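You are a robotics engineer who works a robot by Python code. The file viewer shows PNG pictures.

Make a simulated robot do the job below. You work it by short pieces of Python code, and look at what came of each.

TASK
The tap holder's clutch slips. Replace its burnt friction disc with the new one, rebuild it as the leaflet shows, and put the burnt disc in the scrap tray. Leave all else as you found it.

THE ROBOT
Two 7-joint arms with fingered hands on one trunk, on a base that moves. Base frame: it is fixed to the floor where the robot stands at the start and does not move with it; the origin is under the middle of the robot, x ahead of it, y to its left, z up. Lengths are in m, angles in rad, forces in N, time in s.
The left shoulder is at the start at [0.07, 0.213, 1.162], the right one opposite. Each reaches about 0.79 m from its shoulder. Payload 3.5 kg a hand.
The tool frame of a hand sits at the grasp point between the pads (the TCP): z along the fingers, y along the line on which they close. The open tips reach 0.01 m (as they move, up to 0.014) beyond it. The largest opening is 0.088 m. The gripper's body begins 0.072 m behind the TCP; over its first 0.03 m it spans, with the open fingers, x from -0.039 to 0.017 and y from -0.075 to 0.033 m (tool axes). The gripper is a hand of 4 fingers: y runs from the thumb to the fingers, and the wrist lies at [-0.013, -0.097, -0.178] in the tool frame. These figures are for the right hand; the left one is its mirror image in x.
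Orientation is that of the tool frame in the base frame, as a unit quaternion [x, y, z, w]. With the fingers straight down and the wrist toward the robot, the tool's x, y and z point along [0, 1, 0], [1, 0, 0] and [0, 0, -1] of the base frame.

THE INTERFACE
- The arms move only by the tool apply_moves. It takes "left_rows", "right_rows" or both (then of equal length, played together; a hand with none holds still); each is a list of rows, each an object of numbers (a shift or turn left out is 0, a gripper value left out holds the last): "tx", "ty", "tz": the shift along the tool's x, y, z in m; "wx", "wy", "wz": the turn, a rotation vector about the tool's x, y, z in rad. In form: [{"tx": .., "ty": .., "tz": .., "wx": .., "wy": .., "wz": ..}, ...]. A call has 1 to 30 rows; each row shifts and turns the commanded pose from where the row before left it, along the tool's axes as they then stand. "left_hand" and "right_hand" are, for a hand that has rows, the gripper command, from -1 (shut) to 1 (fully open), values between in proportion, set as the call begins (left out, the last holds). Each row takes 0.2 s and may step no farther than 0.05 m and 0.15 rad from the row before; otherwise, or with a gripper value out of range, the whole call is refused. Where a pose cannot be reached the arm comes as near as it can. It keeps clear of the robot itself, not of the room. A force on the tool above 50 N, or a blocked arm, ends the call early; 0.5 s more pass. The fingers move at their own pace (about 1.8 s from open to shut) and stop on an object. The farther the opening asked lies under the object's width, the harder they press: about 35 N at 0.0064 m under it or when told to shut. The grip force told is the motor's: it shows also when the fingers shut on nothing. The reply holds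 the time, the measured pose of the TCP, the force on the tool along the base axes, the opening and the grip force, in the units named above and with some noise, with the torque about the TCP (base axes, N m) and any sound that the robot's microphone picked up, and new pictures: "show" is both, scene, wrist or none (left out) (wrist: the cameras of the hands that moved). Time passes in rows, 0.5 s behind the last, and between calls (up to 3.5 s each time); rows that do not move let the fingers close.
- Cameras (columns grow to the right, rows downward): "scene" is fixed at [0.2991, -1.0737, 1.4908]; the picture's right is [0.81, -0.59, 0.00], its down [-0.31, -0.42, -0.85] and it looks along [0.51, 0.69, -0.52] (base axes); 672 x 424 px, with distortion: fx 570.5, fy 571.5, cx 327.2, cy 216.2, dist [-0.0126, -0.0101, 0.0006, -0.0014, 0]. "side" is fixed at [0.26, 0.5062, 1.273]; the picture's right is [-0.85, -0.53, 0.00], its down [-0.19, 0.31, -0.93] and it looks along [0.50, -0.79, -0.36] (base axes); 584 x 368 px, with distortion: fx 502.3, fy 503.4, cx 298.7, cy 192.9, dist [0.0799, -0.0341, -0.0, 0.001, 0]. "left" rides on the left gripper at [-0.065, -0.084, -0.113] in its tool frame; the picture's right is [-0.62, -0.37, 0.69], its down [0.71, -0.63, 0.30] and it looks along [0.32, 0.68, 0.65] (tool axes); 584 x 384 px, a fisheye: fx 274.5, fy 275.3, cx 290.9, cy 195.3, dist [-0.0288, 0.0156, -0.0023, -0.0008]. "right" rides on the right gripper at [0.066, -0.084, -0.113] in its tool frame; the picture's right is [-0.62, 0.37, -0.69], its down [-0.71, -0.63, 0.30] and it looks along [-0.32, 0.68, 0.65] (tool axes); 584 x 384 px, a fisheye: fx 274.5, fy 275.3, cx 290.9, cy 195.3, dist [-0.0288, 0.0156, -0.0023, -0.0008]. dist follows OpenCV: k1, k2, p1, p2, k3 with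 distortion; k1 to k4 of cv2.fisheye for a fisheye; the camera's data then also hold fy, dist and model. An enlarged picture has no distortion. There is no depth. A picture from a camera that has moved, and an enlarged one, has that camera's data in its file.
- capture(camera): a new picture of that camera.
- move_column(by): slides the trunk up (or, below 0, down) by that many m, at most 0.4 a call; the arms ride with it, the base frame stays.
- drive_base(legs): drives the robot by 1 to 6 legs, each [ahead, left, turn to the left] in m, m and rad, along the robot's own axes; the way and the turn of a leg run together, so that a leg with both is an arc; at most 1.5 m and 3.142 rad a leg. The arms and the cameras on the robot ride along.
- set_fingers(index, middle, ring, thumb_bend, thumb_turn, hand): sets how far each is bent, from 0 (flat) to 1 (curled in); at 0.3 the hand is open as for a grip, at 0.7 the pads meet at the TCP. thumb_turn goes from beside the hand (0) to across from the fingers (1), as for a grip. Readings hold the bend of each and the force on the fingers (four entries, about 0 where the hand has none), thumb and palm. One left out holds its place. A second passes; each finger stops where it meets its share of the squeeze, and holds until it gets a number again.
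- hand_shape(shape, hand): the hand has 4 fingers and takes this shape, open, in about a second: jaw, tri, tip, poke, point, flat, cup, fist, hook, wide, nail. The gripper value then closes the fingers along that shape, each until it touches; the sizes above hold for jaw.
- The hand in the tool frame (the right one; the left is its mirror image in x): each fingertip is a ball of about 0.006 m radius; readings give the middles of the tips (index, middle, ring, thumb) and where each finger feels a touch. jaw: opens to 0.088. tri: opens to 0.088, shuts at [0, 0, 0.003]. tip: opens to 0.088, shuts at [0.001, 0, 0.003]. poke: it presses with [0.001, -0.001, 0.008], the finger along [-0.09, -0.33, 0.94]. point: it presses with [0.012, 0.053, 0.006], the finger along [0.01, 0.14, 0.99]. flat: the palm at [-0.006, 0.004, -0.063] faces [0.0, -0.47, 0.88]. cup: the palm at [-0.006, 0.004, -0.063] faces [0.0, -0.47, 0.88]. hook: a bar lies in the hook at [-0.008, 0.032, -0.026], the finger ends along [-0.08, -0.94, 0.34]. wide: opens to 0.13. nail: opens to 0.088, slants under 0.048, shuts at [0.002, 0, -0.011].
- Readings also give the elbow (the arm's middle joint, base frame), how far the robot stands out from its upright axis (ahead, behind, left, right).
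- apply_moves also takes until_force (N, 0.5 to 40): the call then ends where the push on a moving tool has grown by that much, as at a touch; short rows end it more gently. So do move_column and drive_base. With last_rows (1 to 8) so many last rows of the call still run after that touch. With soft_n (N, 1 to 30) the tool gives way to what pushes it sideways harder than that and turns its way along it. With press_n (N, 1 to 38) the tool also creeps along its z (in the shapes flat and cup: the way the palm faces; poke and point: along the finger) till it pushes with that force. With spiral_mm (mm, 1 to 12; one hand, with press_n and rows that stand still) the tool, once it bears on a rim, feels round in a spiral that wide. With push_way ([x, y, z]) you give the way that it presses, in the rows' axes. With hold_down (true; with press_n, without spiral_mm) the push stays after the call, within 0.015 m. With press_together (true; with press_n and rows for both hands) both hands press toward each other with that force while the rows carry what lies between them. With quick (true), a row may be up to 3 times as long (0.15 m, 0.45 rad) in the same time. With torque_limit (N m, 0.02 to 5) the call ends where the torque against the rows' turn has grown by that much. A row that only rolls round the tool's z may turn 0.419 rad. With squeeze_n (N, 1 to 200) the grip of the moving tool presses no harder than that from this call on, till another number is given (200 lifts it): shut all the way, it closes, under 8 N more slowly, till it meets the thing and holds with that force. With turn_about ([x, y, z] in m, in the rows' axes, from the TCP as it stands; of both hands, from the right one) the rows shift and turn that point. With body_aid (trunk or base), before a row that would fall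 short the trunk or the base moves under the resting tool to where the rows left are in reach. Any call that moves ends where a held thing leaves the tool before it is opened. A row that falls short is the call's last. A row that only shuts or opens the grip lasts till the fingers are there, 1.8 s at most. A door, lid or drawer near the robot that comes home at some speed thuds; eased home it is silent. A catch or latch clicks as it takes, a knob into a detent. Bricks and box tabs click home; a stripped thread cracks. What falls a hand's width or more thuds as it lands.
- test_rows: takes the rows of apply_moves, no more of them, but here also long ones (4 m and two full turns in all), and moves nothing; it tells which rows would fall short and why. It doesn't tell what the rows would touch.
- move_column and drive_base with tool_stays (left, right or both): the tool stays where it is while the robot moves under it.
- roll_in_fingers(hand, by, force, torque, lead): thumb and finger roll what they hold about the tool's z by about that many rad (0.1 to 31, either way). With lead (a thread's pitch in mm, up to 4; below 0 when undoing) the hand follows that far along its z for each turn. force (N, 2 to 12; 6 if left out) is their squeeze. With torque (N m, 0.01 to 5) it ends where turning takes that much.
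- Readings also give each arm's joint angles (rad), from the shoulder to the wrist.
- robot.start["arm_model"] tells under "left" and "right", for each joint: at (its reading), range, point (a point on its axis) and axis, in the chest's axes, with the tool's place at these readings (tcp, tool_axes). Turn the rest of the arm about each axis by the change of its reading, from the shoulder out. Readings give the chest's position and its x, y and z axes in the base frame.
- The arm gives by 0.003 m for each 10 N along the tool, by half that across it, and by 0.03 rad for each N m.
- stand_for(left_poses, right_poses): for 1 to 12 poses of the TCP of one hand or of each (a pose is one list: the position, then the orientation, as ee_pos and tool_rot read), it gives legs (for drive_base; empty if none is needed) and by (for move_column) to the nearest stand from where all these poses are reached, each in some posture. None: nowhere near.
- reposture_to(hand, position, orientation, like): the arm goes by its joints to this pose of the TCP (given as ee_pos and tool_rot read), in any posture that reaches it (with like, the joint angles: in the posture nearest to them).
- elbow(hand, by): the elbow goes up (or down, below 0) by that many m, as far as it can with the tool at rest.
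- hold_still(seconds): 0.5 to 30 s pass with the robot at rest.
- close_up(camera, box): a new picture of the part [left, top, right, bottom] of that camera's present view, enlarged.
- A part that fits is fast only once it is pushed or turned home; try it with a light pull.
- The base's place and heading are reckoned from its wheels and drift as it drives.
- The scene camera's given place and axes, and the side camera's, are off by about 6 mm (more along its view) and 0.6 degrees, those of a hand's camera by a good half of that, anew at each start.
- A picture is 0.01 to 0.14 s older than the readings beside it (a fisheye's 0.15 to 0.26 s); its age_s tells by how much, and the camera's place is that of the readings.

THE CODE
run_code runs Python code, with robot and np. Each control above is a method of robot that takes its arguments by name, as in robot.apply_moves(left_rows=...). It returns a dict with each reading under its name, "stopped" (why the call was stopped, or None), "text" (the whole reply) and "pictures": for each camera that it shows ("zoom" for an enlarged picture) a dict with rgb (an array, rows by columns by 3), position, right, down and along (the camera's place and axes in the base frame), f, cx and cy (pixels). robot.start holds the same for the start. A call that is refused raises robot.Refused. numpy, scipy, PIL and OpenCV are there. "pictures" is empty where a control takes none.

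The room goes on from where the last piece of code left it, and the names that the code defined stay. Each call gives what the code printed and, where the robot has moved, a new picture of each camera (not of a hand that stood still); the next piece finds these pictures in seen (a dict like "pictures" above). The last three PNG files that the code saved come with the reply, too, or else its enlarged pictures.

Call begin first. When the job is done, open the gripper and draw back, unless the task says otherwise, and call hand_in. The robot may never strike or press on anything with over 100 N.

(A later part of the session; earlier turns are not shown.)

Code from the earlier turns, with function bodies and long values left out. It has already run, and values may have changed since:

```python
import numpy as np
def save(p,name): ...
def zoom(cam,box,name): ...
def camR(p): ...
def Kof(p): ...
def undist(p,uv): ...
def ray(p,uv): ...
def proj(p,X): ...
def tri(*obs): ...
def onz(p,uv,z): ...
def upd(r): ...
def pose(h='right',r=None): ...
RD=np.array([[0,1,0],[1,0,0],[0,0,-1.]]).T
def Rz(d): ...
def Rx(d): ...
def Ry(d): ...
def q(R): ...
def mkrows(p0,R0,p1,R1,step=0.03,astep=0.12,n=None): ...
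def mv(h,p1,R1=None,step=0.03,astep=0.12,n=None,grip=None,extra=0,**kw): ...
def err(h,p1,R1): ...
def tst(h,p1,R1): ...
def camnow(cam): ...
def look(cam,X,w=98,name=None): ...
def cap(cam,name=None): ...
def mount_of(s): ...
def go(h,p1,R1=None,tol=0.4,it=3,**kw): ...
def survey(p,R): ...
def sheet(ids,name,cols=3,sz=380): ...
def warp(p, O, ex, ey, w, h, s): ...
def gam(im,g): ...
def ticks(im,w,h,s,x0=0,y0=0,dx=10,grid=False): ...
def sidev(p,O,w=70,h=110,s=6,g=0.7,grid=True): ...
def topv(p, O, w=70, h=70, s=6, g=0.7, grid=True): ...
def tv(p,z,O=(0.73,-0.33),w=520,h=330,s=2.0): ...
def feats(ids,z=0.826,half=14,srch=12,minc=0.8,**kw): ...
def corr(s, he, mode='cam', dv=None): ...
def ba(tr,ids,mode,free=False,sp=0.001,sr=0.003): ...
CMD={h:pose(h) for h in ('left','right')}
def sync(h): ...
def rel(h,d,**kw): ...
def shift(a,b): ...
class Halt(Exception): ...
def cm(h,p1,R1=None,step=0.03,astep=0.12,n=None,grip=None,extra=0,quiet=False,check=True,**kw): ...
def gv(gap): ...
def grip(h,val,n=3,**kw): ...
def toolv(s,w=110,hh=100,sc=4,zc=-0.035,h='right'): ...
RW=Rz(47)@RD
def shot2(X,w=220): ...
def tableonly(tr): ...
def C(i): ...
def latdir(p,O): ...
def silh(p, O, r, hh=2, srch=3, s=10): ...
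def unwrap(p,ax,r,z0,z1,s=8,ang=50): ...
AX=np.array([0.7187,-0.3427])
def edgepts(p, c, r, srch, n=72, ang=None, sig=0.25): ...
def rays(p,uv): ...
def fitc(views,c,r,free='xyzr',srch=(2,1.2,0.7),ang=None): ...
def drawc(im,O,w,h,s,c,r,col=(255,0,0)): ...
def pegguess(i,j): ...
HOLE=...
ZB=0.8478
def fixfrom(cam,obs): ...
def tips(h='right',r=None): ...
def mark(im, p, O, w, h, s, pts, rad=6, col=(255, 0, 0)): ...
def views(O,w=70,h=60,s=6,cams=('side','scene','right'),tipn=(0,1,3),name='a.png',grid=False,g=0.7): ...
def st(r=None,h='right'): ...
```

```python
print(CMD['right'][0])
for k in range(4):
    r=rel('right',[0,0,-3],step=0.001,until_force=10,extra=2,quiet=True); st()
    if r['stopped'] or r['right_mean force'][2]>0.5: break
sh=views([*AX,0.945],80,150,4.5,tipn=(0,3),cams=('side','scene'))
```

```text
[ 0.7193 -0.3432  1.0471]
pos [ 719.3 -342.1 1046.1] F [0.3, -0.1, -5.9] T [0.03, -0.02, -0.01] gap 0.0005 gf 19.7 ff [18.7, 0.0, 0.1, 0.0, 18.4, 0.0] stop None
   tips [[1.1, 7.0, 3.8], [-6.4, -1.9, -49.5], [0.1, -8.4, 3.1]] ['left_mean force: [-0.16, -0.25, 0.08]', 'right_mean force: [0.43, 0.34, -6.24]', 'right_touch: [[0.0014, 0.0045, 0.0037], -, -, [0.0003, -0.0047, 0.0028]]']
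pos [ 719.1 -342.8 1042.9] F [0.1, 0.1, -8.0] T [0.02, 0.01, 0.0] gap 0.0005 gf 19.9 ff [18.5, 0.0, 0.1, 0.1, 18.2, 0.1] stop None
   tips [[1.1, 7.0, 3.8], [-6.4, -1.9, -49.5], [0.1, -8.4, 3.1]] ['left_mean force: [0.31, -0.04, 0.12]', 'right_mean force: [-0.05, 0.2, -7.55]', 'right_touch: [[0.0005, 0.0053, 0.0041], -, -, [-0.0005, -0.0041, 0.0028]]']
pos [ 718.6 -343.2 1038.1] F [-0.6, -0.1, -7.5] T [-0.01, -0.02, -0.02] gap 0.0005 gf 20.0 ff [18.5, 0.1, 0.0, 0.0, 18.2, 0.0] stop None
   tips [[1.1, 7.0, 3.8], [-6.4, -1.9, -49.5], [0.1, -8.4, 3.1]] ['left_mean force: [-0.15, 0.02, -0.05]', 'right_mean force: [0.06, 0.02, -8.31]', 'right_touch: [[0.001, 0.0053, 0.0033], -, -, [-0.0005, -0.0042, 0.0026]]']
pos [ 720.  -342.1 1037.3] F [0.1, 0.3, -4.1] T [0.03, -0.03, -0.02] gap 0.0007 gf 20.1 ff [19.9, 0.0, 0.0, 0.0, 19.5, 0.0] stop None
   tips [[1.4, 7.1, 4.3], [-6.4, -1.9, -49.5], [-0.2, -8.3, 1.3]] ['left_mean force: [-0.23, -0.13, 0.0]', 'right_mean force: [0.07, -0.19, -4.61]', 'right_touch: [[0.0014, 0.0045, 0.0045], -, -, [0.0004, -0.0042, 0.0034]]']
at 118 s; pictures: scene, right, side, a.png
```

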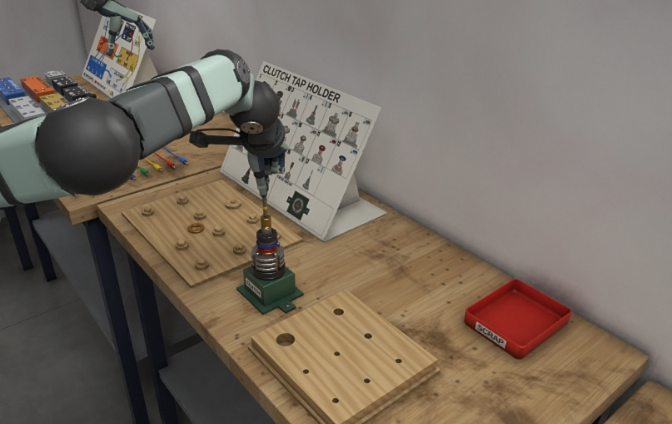

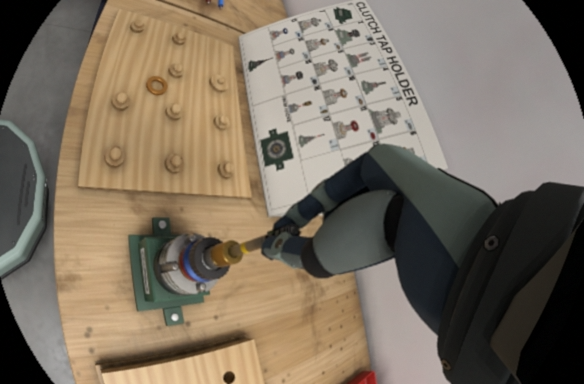

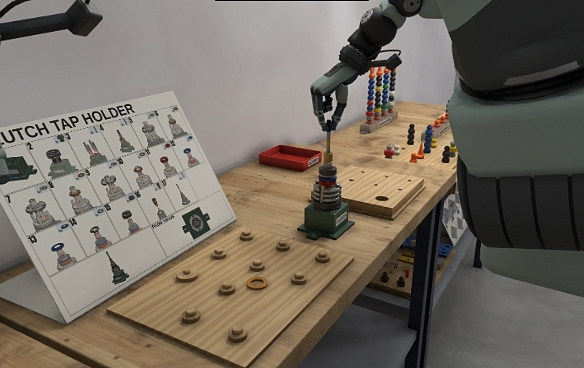

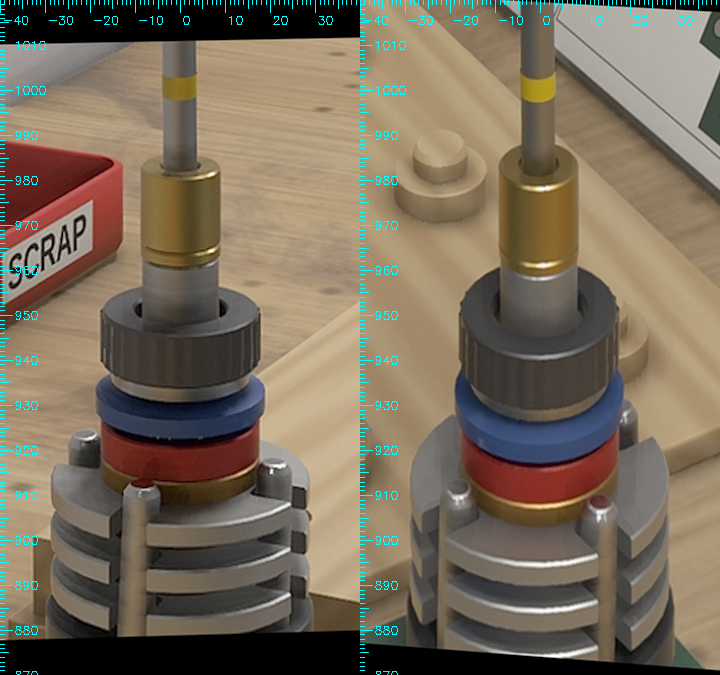

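```python
rel('right',[0,0,-1.5],step=0.001,extra=1); st()
grip('right',gv(0.024),n=4)
cm('right',[*AX,1.085],RW,step=0.015)
sync('left')
upd(robot.hand_shape(shape='tip',hand='left'))
RL=Rz(20)@Rx(-68)@RD
PN=np.array([*AX,0.9460])-RL[:,2]*0.003
W1=np.array([0.68,0.02,1.08]); W2=PN-RL[:,2]*0.11
p0,R0=CMD['left']
rows=mkrows(p0,R0,W1,RL,0.05,0.14)+mkrows(W1,RL,W2,RL,0.05)+mkrows(W2,RL,PN,RL,0.05)
print(len(rows),robot.test_rows(left_rows=rows)['text'])
```

```text
note: off by (array([ 1.2, -2.1, -3.4]), array([0., 0., 0.]))
pos [ 718.1 -341.1 1037. ] F [1.1, 0.1, -0.9] T [-0.01, -0.01, 0.0] gap 0.0008 gf 20.1 ff [20.1, 0.0, 0.0, 0.0, 20.1, 0.0] stop None
   tips [[1.4, 7.1, 4.3], [-6.4, -1.9, -49.5], [-0.1, -7.4, 2.9]] ['right_touch: [[0.0014, 0.0053, 0.0042], -, -, [0.0004, -0.0032, 0.0023]]']
18 every row is in reach
left fingertips at the last pose, as now bent (base frame): [[0.763, -0.325, 0.948], [0.7, -0.305, 0.955], [0.694, -0.296, 0.943], [0.67, -0.358, 0.947]]
at 125 s; pictures: scene, right, side
```

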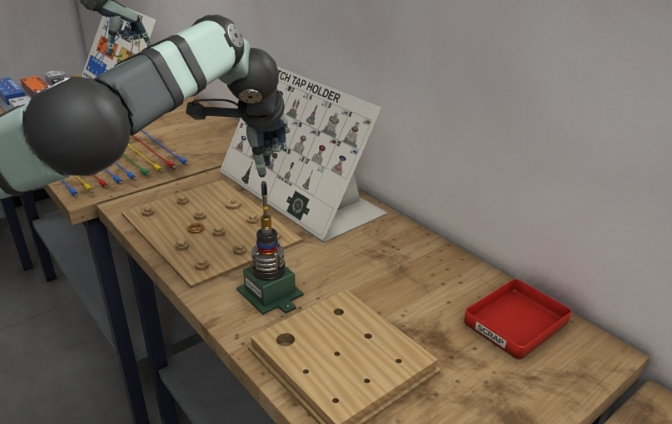

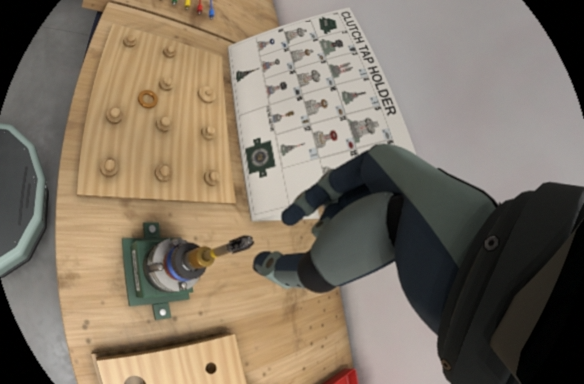

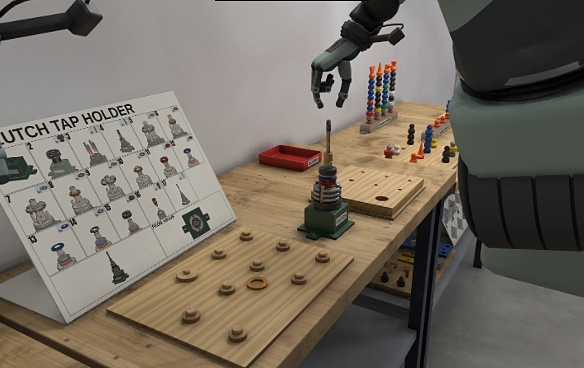

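```python
cm('left',W1,RL,grip=gv(0.056))
cm('left',W2,RL)
r=cm('left',PN-RL[:,2]*0.05,RL,step=0.015,extra=2); st(h='left'); print(r['left_elbow'],r['left_joint angles'],r['chest position'],err('right',[*AX,1.085],RW))
```

```text
pos [ 700.2 -294.3  965. ] F [0.5, -1.0, 0.0] T [-0.01, -0.03, -0.01] gap 0.0549 gf 0.0 ff [0.0, 0.0, 0.0, 0.0, 0.0, 0.0] stop None
   tips [[-0.6, 33.6, 3.3], [6.7, -2.9, -39.5], [-0.2, -34.4, 2.3]] ['left_mean force: [-0.02, -0.04, 0.25]', 'right_mean force: [0.36, 0.07, -0.09]']
[0.5646, 0.0432, 1.2175] [1.82, -0.246, 1.004, 1.709, 0.555, 1.079, 0.951] [0.2217, -0.0789, 1.1616] (array([-0.9,  1. ,  3.1]), array([0.1907, 0.1713, 0.0707]))
at 132 s; pictures: scene, left, side
```

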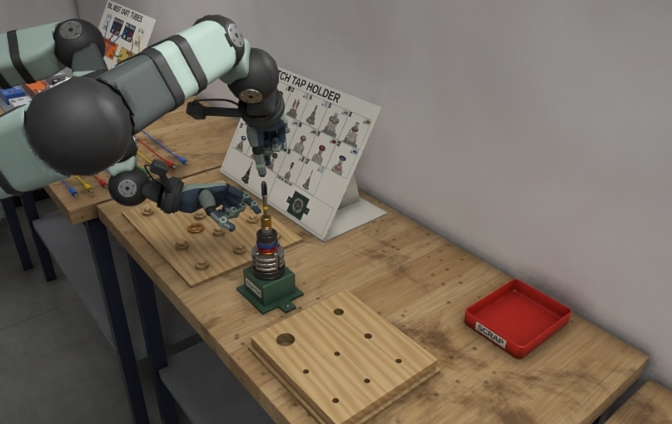

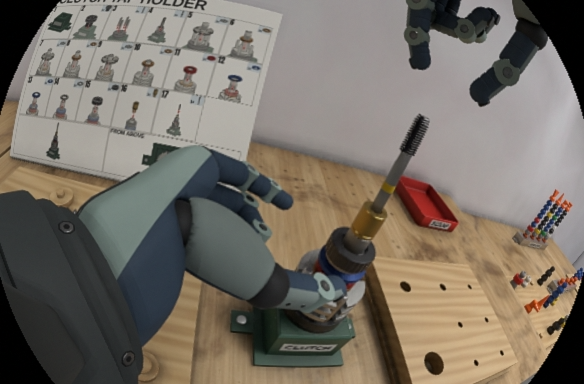

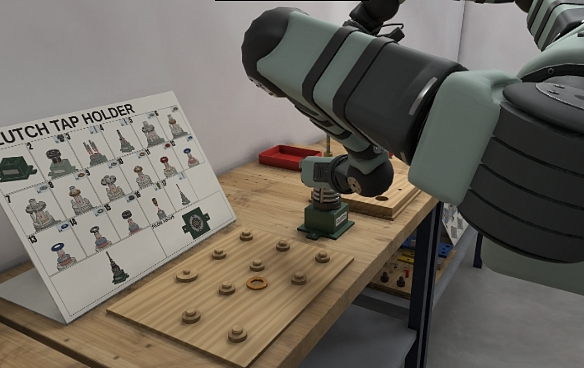

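```python
z=robot.close_up(camera='left',box=[165,50,255,110])['pictures']['zoom']; save(z,'b.png')
z=robot.close_up(camera='left',box=[20,80,118,130])['pictures']['zoom']; save(z,'c.png')
r=cm('left',PN,RL,step=0.008,until_force=3,extra=2); st(h='left')
def views(O,w=70,h=60,s=6,cams=('side','scene','right'),tipn=(0,1,3),name='a.png',grid=False,g=0.7,hand='right'):
    ims=[];sh=[]
    for cam in cams:
        m=max(w,h)
        z=look(cam,O,{'side':max(98,int(h*0.9)),'scene':max(112,int(h*0.95)),'right':max(100,int(m*1.7)),'left':max(100,int(m*1.7))}[cam]); c=C(z); sh.append(c)
        ims.append(mark(sidev(c,O,w,h,s,g=g,grid=grid),c,O,w,h,s,tips(hand)[list(tipn)]))
    sheet(ims,name,sz=None,cols=4); return sh
sh=views([*AX,0.945],90,70,5,cams=('scene','right','left'),tipn=(0,3),hand='left')
```

```text
pos [ 714.6 -339.9  945.5] F [0.4, 0.1, -0.1] T [0.01, 0.02, 0.0] gap 0.0549 gf 0.0 ff [0.0, 0.1, 0.0, 0.0, 0.0, 0.0] stop None
   tips [[-0.6, 33.6, 3.3], [6.7, -2.9, -39.5], [-0.2, -34.4, 2.3]] ['left_mean force: [0.16, 0.16, -0.56]', 'right_mean force: [0.13, 0.09, -0.09]']
at 135 s; pictures: scene, left, side, b.png, c.png, a.png
```

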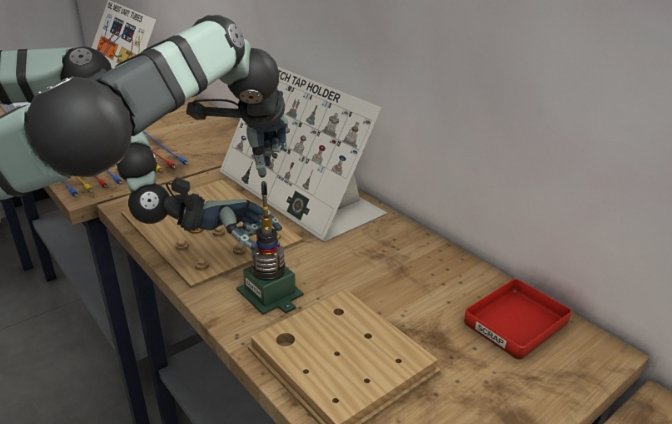

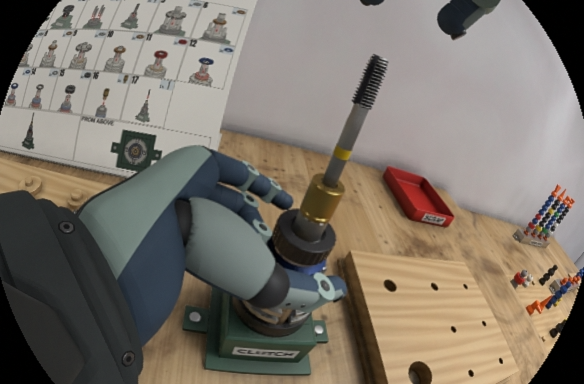

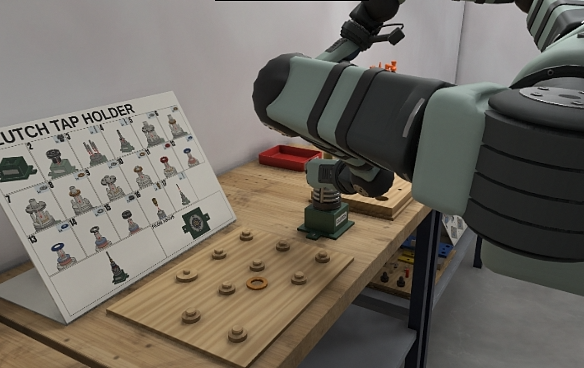

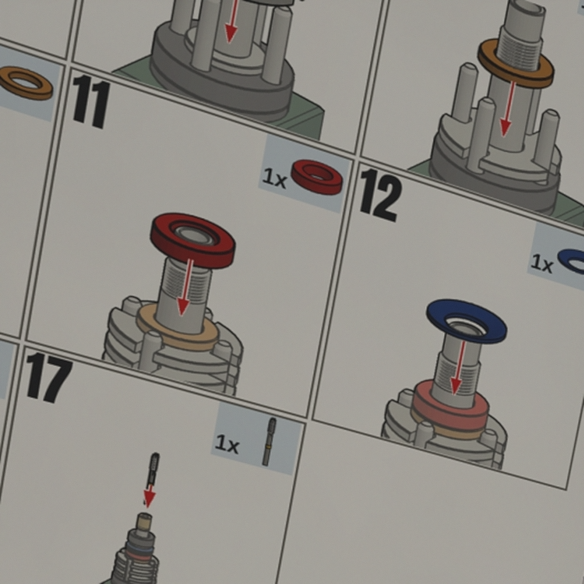

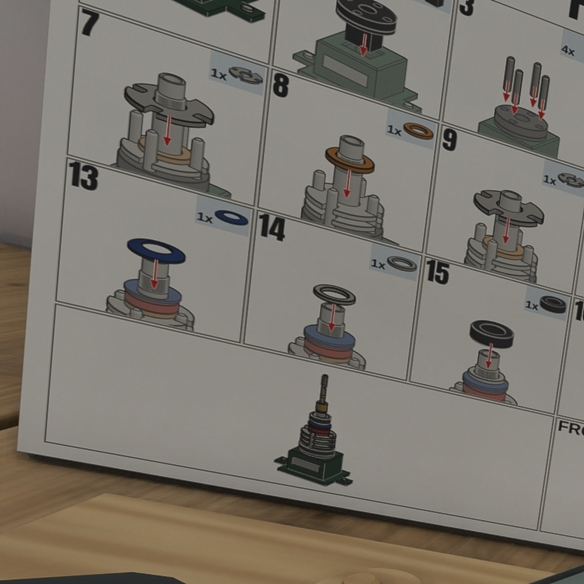

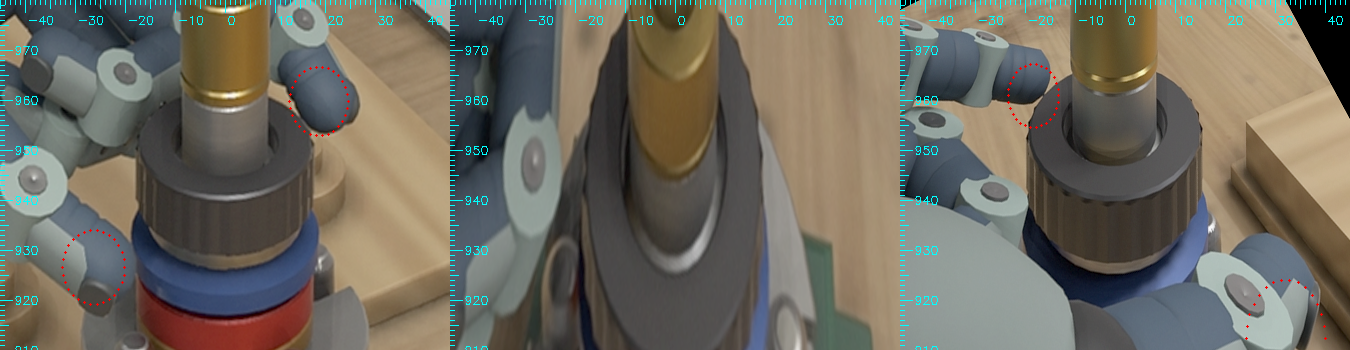

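```python
rel('left',[2.5,0,1.5],extra=1); st(h='left')
r=grip('left',-1,n=6,squeeze_n=15); st(h='left')
sync('right')
cm('right',[AX[0]-0.0005,AX[1]+0.001,1.038],RW,step=0.01,until_force=3,extra=2); st()
sh=views([*AX,0.99],70,130,4,cams=('scene','right','left'),tipn=(0,3))
```

```text
pos [ 718.4 -339.9  948.3] F [-1.1, -0.8, -0.4] T [-0.03, 0.01, 0.02] gap 0.0549 gf 0.0 ff [0.0, 0.0, 0.0, 0.1, 0.0, 0.1] stop None
   tips [[-0.6, 33.6, 3.3], [6.7, -2.9, -39.5], [-0.2, -34.4, 2.3]] []
pos [ 719.  -339.9  948.1] F [1.1, -2.0, 1.3] T [-0.02, -0.04, -0.05] gap 0.0273 gf 15.3 ff [15.0, 0.0, 0.0, 0.1, 14.3, 0.0] stop None
   tips [[0.5, 19.0, 4.1], [7.1, -1.7, -49.1], [-0.4, -20.4, 1.9]] ['left_mean force: [0.36, -0.69, 0.51]', 'left_touch: [[0.0006, 0.0164, 0.0018], -, -, [0.0002, -0.0184, 0.002]]', 'right_mean force: [-0.02, 0.02, 0.02]']
pos [ 719.5 -341.2 1038.7] F [-0.1, -0.3, -0.7] T [0.01, 0.02, -0.02] gap 0.0254 gf 0.1 ff [0.1, 0.0, 0.0, 0.1, 0.0, 0.1] stop None
   tips [[0.2, 17.8, 3.1], [-6.5, -2.9, -39.8], [0.2, -18.7, 1.7]] ['left_mean force: [0.29, -2.48, 1.15]', 'left_touch: [[0.001, 0.0164, 0.0009], -, -, [-0.0004, -0.017, 0.0032]]', 'right_mean force: [0.06, 0.01, -0.18]']
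at 141 s; pictures: scene, right, left, side, a.png
```

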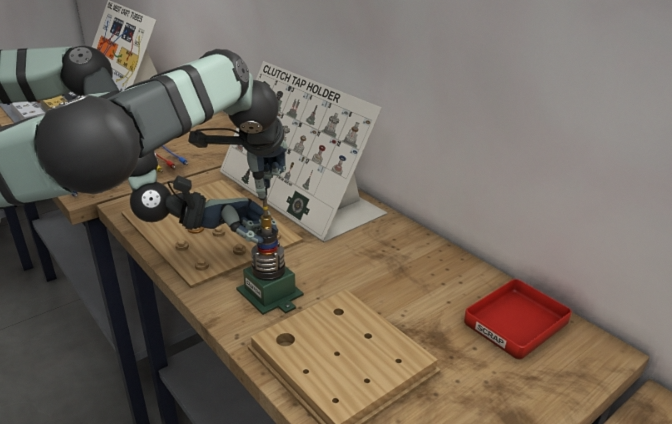

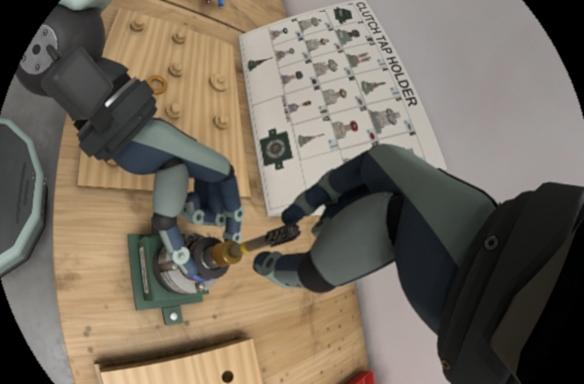

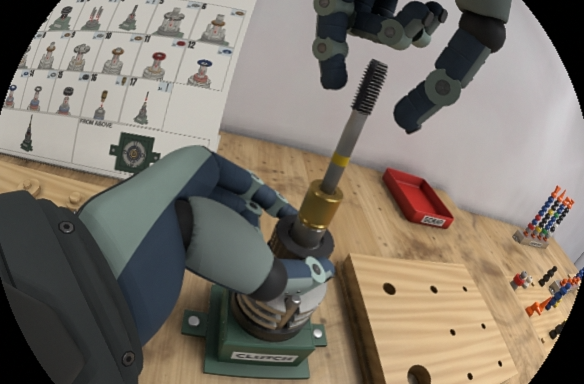

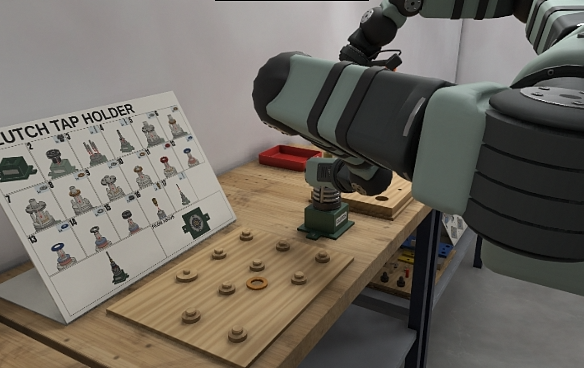

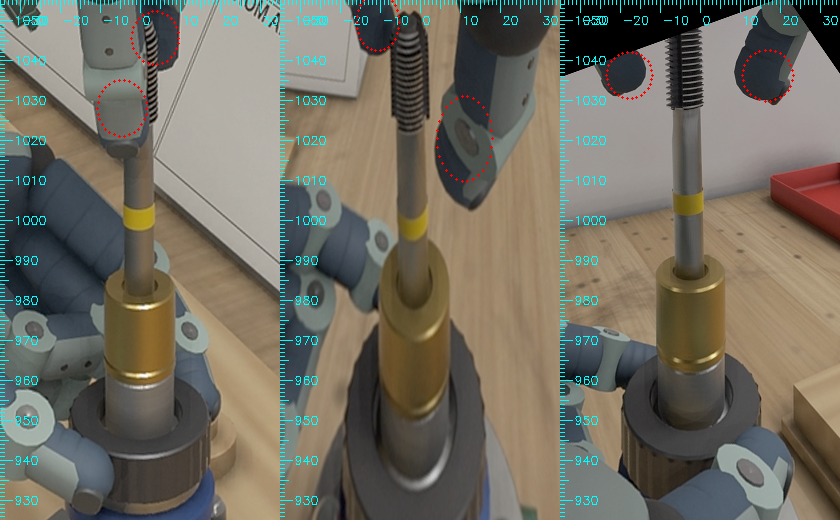

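```python
r=grip('right',-1,n=6,squeeze_n=20); st()
for k in range(3):
    r=rel('right',[0,0,5],step=0.001,until_force=18,extra=2,quiet=True); st()
    if r['stopped']: break
sh=views([*AX,0.99],70,130,4,cams=('scene','right','left'),tipn=(0,3))
```

```text
pos [ 719.3 -341.2 1038.4] F [-0.4, -1.1, 0.7] T [0.0, -0.04, -0.01] gap 0.005 gf 20.3 ff [17.9, 0.0, 0.0, 0.0, 17.9, 0.1] stop None
   tips [[0.7, 6.7, 3.2], [-7.1, -1.6, -48.0], [0.6, -7.7, 2.1]] ['left_mean force: [0.23, -2.04, 1.18]', 'left_touch: [[0.0011, 0.0164, 0.0016], -, -, [-0.0001, -0.0176, 0.003]]', 'right_mean force: [-0.04, 0.0, 0.23]', 'right_touch: [[0.0013, 0.0037, 0.0028], -, -, [-0.0005, -0.0048, 0.0017]]']
pos [ 718.  -340.6 1042.8] F [0.8, 0.4, -1.9] T [0.05, -0.04, 0.01] gap 0.0048 gf 19.8 ff [17.6, 0.1, 0.0, 0.0, 17.2, 0.0] stop None
   tips [[0.7, 6.7, 3.2], [-7.1, -2.2, -50.0], [0.4, -8.3, 1.4]] ['left_mean force: [0.28, -1.44, 1.56]', 'left_touch: [[0.0001, 0.0158, 0.0021], -, -, [0.0007, -0.0182, 0.003]]', 'right_mean force: [-0.12, -0.14, -4.68]', 'right_touch: [[0.001, 0.0039, 0.0032], -, -, [-0.0003, -0.0046, 0.0016]]']
pos [ 717.4 -341.5 1049.2] F [0.3, -0.5, -0.6] T [0.02, -0.05, -0.07] gap 0.0048 gf 20.2 ff [18.0, 0.0, 0.0, 0.0, 17.6, 0.0] stop None
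   tips [[0.7, 6.7, 3.2], [-7.1, -2.2, -50.0], [0.4, -8.3, 1.4]] ['left_mean force: [0.6, -1.67, 1.54]', 'left_touch: [[0.0009, 0.0158, 0.0023], -, -, [-0.0002, -0.0175, 0.0029]]', 'right_mean force: [-0.25, 0.09, 0.14]', 'right_touch: [[0.0014, 0.0046, 0.003], -, -, [0.0002, -0.0053, 0.0018]]', 'heard: pop']
pos [ 718.5 -340.8 1052.7] F [0.7, 0.5, -0.8] T [0.02, -0.02, -0.02] gap 0.0048 gf 20.0 ff [17.8, 0.1, 0.1, 0.0, 17.8, 0.1] stop None
   tips [[0.7, 6.7, 3.2], [-7.1, -2.2, -50.0], [0.2, -8.4, 1.5]] ['left_mean force: [1.11, -1.64, 1.54]', 'left_touch: [[0.0014, 0.0156, 0.0017], -, -, [-0.0002, -0.018, 0.0029]]', 'right_mean force: [-0.17, 0.07, -0.3]', 'right_touch: [[0.0011, 0.0044, 0.0033], -, -, [0.0008, -0.0049, 0.0018]]']
at 148 s; pictures: scene, right, side, a.png
```

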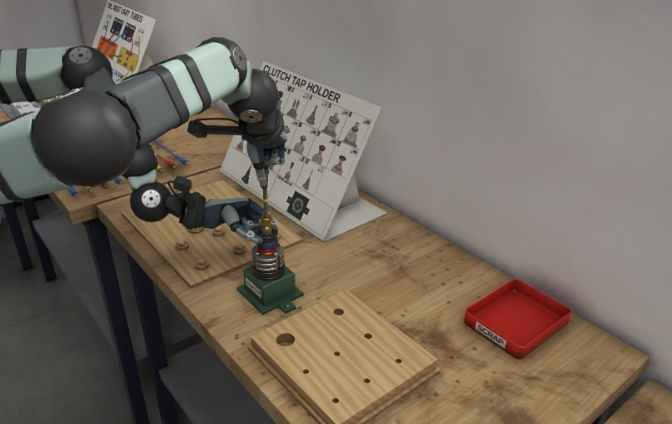

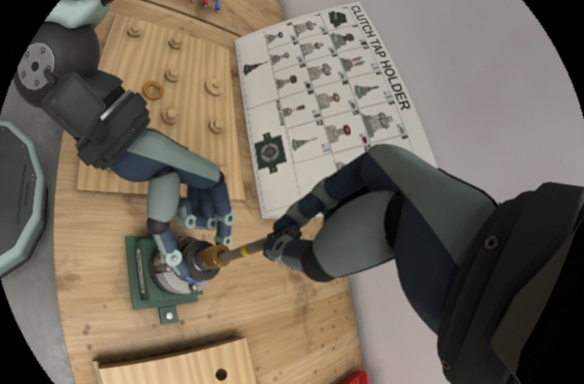

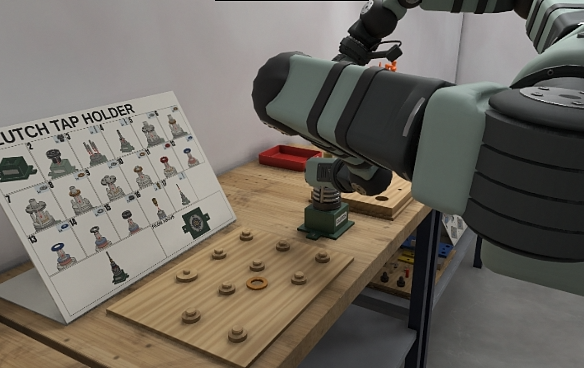

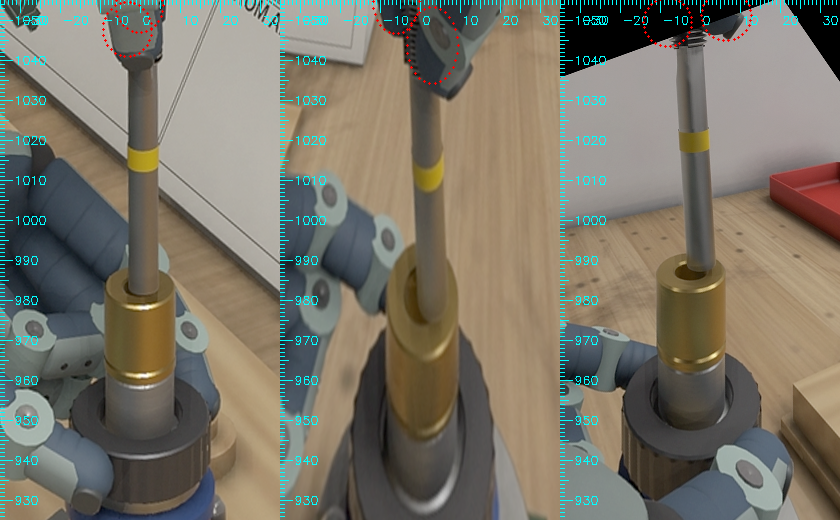

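```python
r=rel('right',[0,0,20],step=0.005,extra=2); st()
sh=views([*AX,1.03],40,100,7,cams=('scene','right','left'),tipn=(0,3),grid=True)
z=look('right',[*AX,0.9835],98); z2=look('left',[*AX,0.9835],98); sheet([z['rgb'],z2['rgb']],'b.png',sz=None)
```

```text
pos [ 717.7 -341.6 1073.3] F [0.5, 0.5, -0.5] T [-0.01, 0.02, 0.01] gap 0.0049 gf 20.0 ff [18.4, 0.0, 0.0, 0.0, 18.3, 0.0] stop None
   tips [[0.7, 6.7, 3.2], [-7.1, -2.2, -50.0], [0.7, -7.5, 2.0]] ['left_mean force: [1.0, -1.73, 1.53]', 'left_touch: [[0.002, 0.0153, 0.0024], -, -, [-0.0002, -0.018, 0.0033]]', 'right_mean force: [0.08, 0.0, -0.19]', 'right_touch: [[0.0016, 0.0044, 0.0025], -, -, [0.0013, -0.0055, 0.0028]]']
at 150 s; pictures: scene, right, side, a.png, b.png
```

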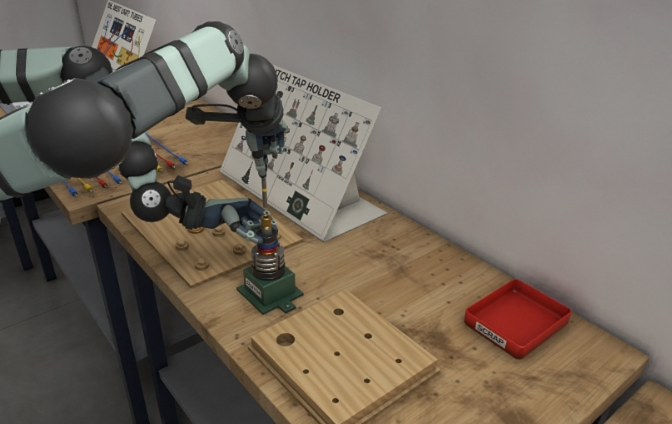

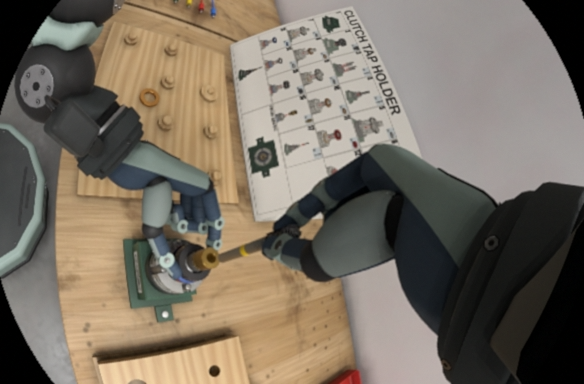

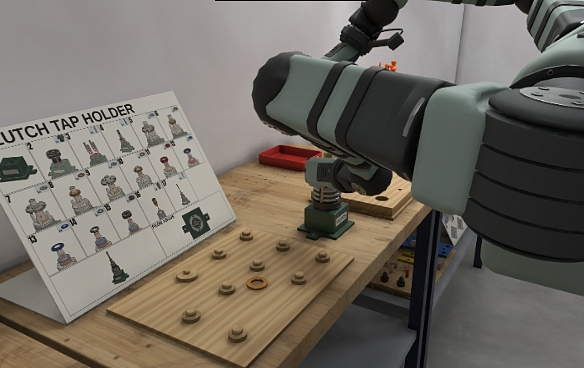

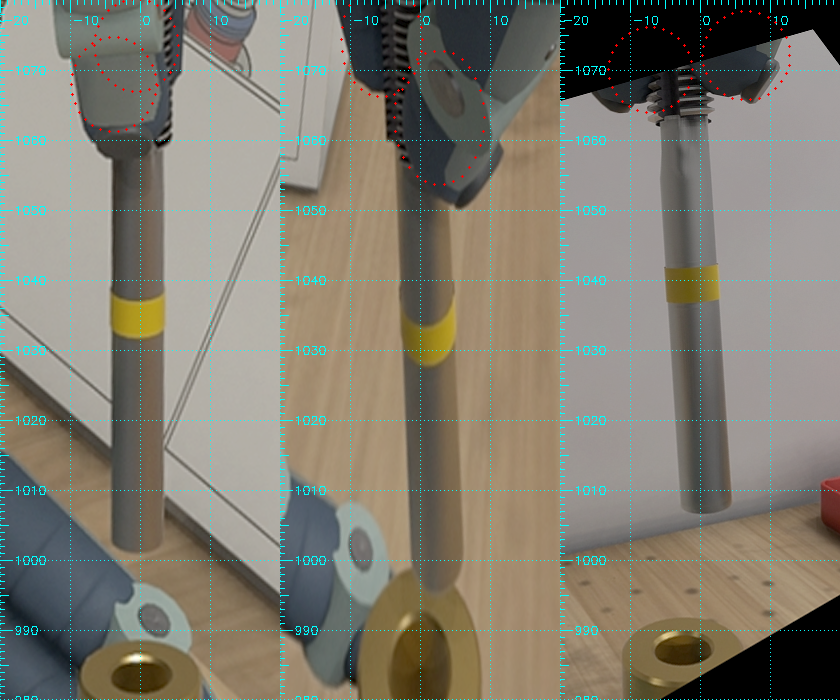

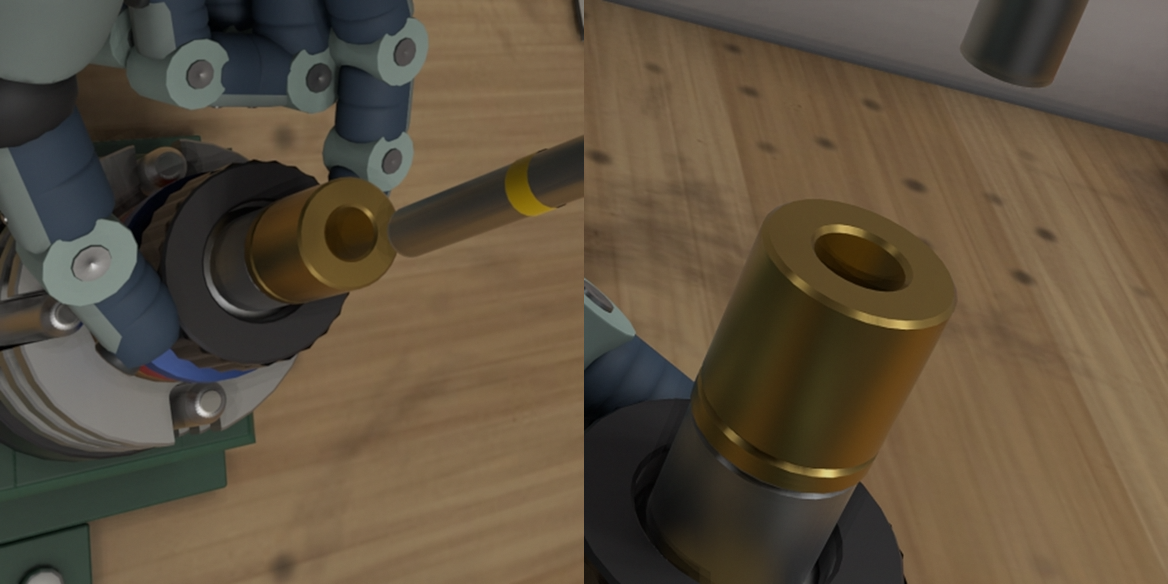

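```python
p,R=pose('right')
TAPEND=R.T@(np.array([0.7165,-0.3452,1.0053])-p); print(TAPEND)
Rt=RW@Rx(-2.3) 
print('axis after',Rt@(R.T@np.array([-0.6*0.043,-0.8*0.043,-1])))
def place_pose(Xw,Rw,Xt): return np.array(Xw)-Rw@Xt
cm('right',[0.706,-0.50,1.07],RW)
Pp=place_pose([*HOLE['a'],ZB+0.02],Rt,TAPEND)
cm('right',Pp+[0,0,0.08],Rt); r=cm('right',Pp,Rt,step=0.015,extra=2); st(); st(h='left'); print(err('right',Pp,Rt))
sh=views([*HOLE['a'],ZB+0.025],40,70,7,cams=('scene','right','left'),tipn=(0,3),grid=True)
```

```text
[-0.0013 -0.0034  0.068 ]
axis after [-0.0014 -0.0017 -1.0009]
pos [ 705.4 -558.5  934.1] F [0.5, -0.4, -0.4] T [0.0, 0.01, 0.02] gap 0.0051 gf 20.1 ff [18.2, 0.0, 0.0, 0.0, 18.3, 0.0] stop None
   tips [[0.7, 6.7, 3.2], [-7.1, -2.2, -50.0], [0.7, -7.5, 2.0]] ['left_mean force: [0.44, -1.19, 1.16]', 'left_touch: [[0.0011, 0.016, 0.0021], -, -, [-0.0003, -0.0183, 0.0028]]', 'right_mean force: [0.41, -0.19, -0.67]', 'right_touch: [[0.0009, 0.0054, 0.0039], -, -, [0.0006, -0.0051, 0.002]]']
pos [ 719.1 -340.3  948.2] F [0.8, -0.8, 0.7] T [0.01, -0.01, -0.09] gap 0.0272 gf 15.0 ff [14.4, 0.0, 0.1, 0.0, 13.6, 0.1] stop None
   tips [[0.5, 19.0, 4.1], [7.1, -1.7, -49.1], [0.3, -21.6, 2.5]] ['left_mean force: [0.44, -1.19, 1.16]', 'left_touch: [[0.0011, 0.016, 0.0021], -, -, [-0.0003, -0.0183, 0.0028]]', 'right_mean force: [0.41, -0.19, -0.67]', 'right_touch: [[0.0009, 0.0054, 0.0039], -, -, [0.0006, -0.0051, 0.002]]']
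(array([ 0.0057, -1.5828,  1.7903]), array([-0.3246,  0.2107, -0.1859]))
at 154 s; pictures: scene, right, side, a.png
```

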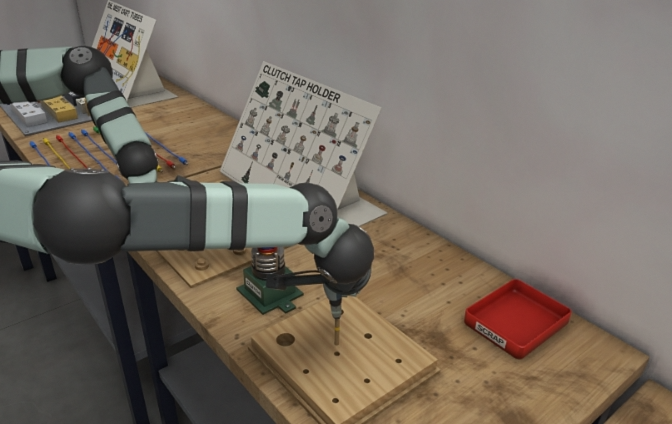

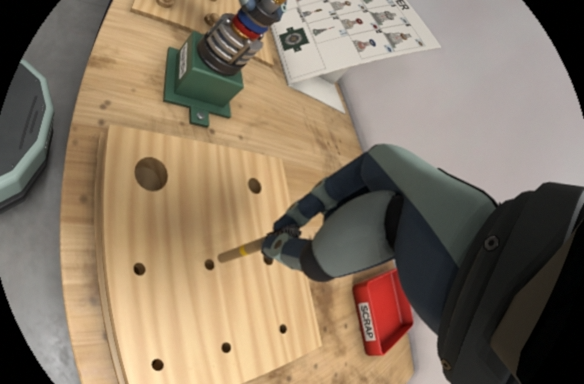

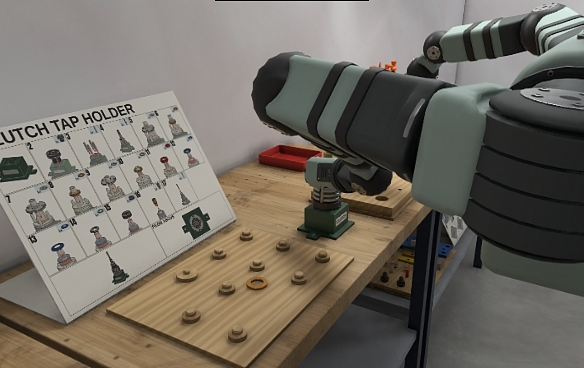

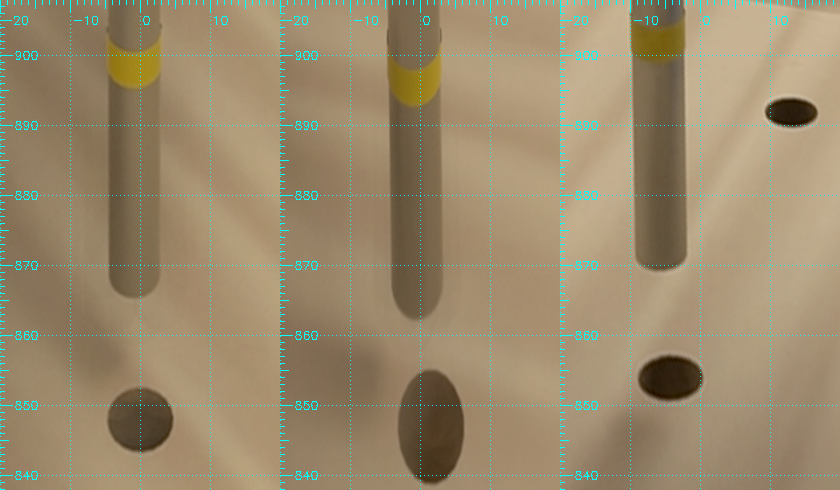

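```python
def solve(sh,O,offs):
    A=np.array([latdir(c,O)[0][:2] for c,o in zip(sh,offs) if o is not None]); b=np.array([o for o in offs if o is not None])
    d=np.linalg.lstsq(A,b,rcond=None)[0]; print('offset',d.round(2),'res',(A@d-b).round(2)); return d
d=solve(sh,[*HOLE['a'],ZB],[-0.9,-2.0,-1.3])
rel('right',[-d[0],-d[1],-18],step=0.004,until_force=3,extra=2); st()
sh=views([*HOLE['a'],ZB+0.008],30,40,12,cams=('scene','right','left'),tipn=(0,3),grid=True)
```

```text
offset [0.61 2.19] res [ 0.01 -0.01  0.  ]
pos [ 706.8 -560.7  915.8] F [-0.4, 1.1, 0.0] T [-0.02, -0.02, 0.01] gap 0.0044 gf 20.0 ff [17.3, 0.0, 0.0, 0.1, 17.4, 0.1] stop None
   tips [[0.7, 6.7, 3.2], [-7.1, -2.2, -50.0], [-0.1, -8.1, 2.6]] ['left_mean force: [1.24, -0.9, 1.08]', 'left_touch: [[0.0009, 0.0157, 0.0024], -, -, [-0.0002, -0.0183, 0.0033]]', 'right_mean force: [0.53, -0.17, -0.02]', 'right_touch: [[0.0012, 0.0042, 0.0027], -, -, [0.0005, -0.0042, 0.0018]]']
at 156 s; pictures: scene, right, side, a.png
```

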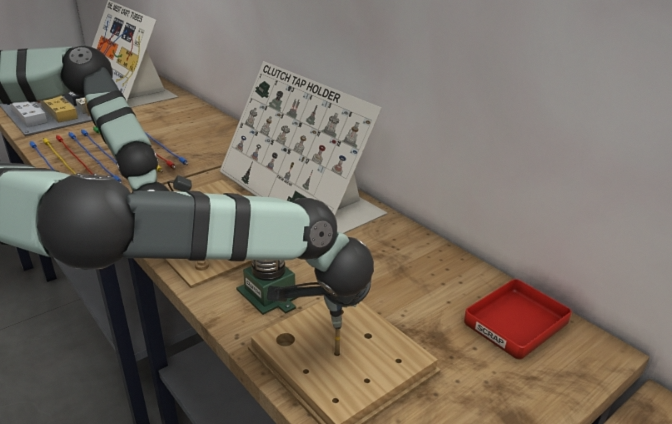

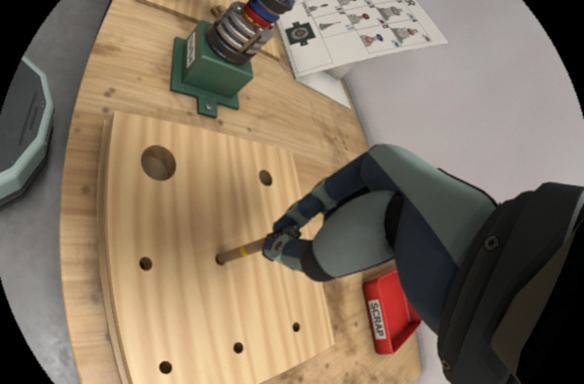

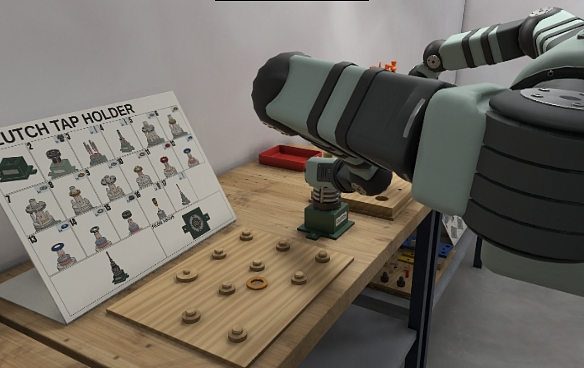

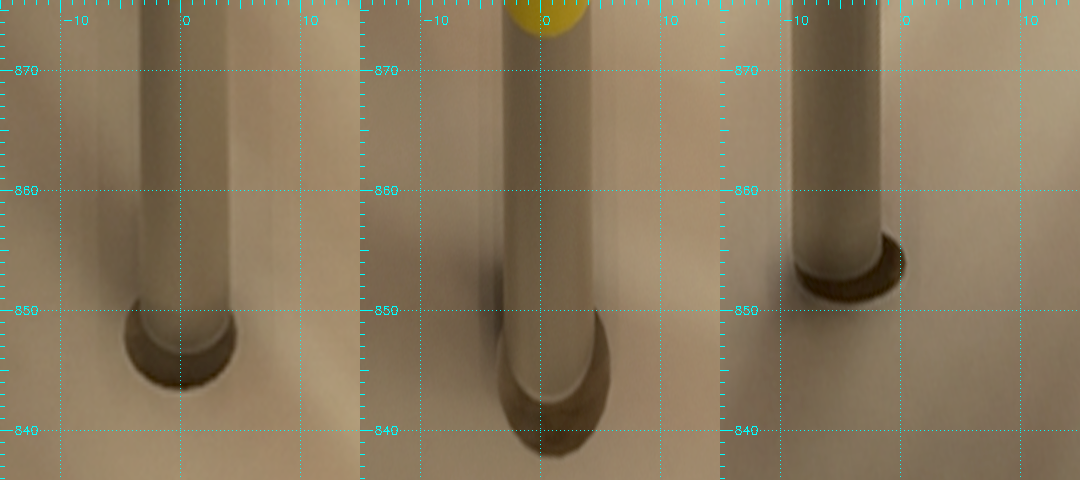

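```python
d=solve(sh,[*HOLE['a'],ZB],[0.4,-0.5,-1.0])
rel('right',[-d[0],-d[1],0],extra=1); st()
r=rel('right',[0,0,-8],step=0.001,until_force=2.5,extra=2,quiet=True); st()
sh=views([*HOLE['a'],ZB+0.008],30,40,12,cams=('scene','right','left'),tipn=(0,3),grid=True)
```

```text
offset [0.9  0.64] res [-0.1   0.08 -0.06]
pos [ 705.1 -561.3  918. ] F [-0.2, -0.6, 0.1] T [0.0, 0.01, 0.0] gap 0.0044 gf 19.9 ff [17.5, 0.1, 0.0, 0.1, 17.4, 0.0] stop None
   tips [[0.7, 6.7, 3.2], [-7.1, -2.2, -50.0], [-0.1, -8.1, 2.6]] ['left_touch: [[0.0012, 0.0153, 0.0016], -, -, [-0.0001, -0.0177, 0.0031]]', 'right_touch: [[0.001, 0.0038, 0.0031], -, -, [0.0003, -0.0046, 0.0018]]']
pos [ 704.5 -562.4  909.2] F [0.2, 0.1, 0.3] T [0.0, 0.01, -0.03] gap 0.0045 gf 20.2 ff [17.6, 0.0, 0.0, 0.0, 17.6, 0.1] stop None
   tips [[0.7, 6.7, 3.2], [-7.1, -2.2, -50.0], [1.4, -8.0, 1.6]] ['left_mean force: [0.12, -1.39, 1.26]', 'left_touch: [[0.0016, 0.0165, 0.0013], -, -, [-0.0003, -0.0179, 0.0028]]', 'right_mean force: [-0.32, -0.05, -0.2]', 'right_touch: [[0.001, 0.0046, 0.0022], -, -, [0.0011, -0.0051, 0.002]]']
at 159 s; pictures: scene, right, side, a.png
```

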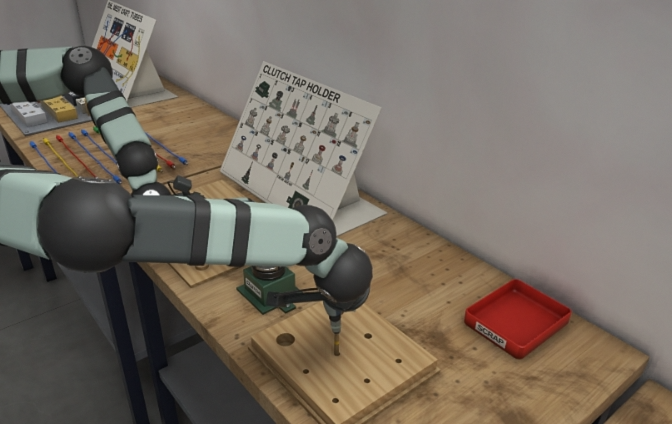

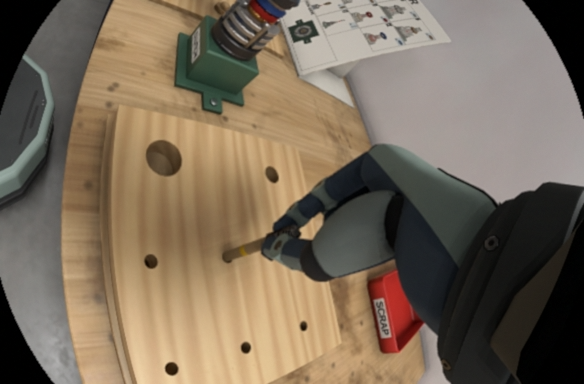

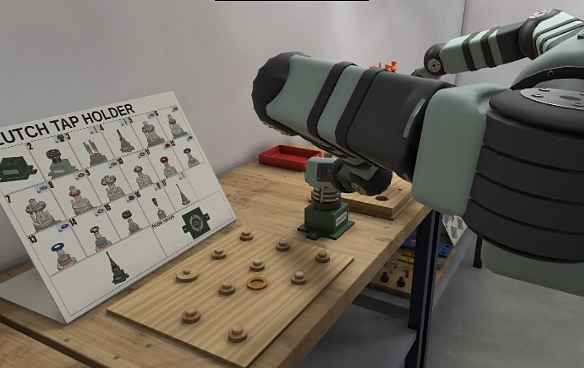

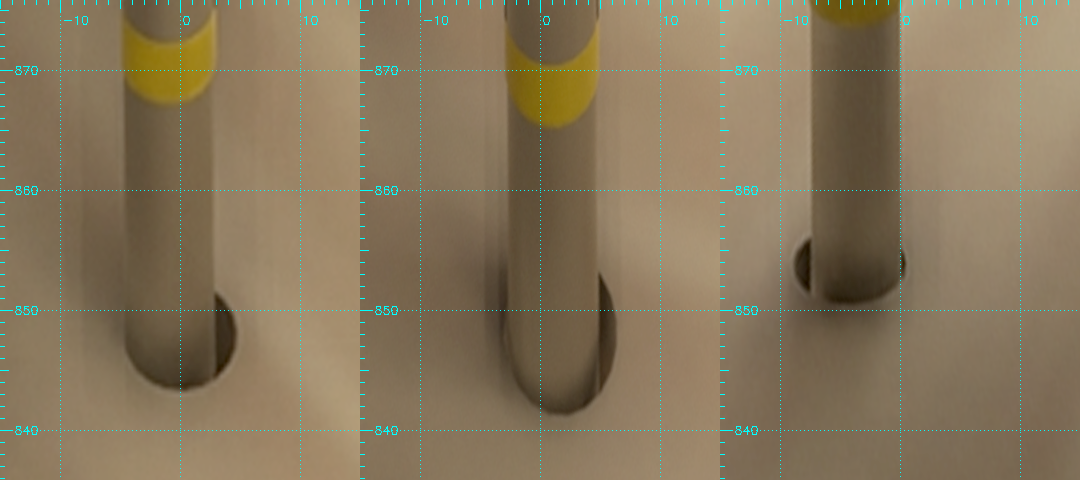

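```python
r=rel('right',[0.7,0,-24],step=0.002,until_force=2.5,extra=2,quiet=True); st()
TAP_IN=pose('right')
sh=views([*HOLE['a'],ZB+0.03],40,80,6,cams=('scene','right','left'),tipn=(0,3),grid=True)
```

```text
pos [ 704.3 -561.   895. ] F [-0.6, -0.2, 1.0] T [0.03, 0.0, 0.01] gap 0.0045 gf 19.9 ff [17.6, 0.0, 0.1, 0.1, 17.7, 0.0] stop stopped in row 10 (right hand): the force on the tool changed by as much as was asked; the commanded pose now lies on the row's line, as far along as the tool got
   tips [[0.7, 6.7, 3.2], [-7.1, -2.2, -50.0], [1.4, -8.0, 1.6]] ['left_touch: [[0.0008, 0.0162, 0.0015], -, -, [0.0004, -0.0181, 0.0026]]', 'right_touch: [[0.0007, 0.004, 0.0029], -, -, [0.0014, -0.0043, 0.0019]]']
at 161 s; pictures: scene, right, side, a.png
```

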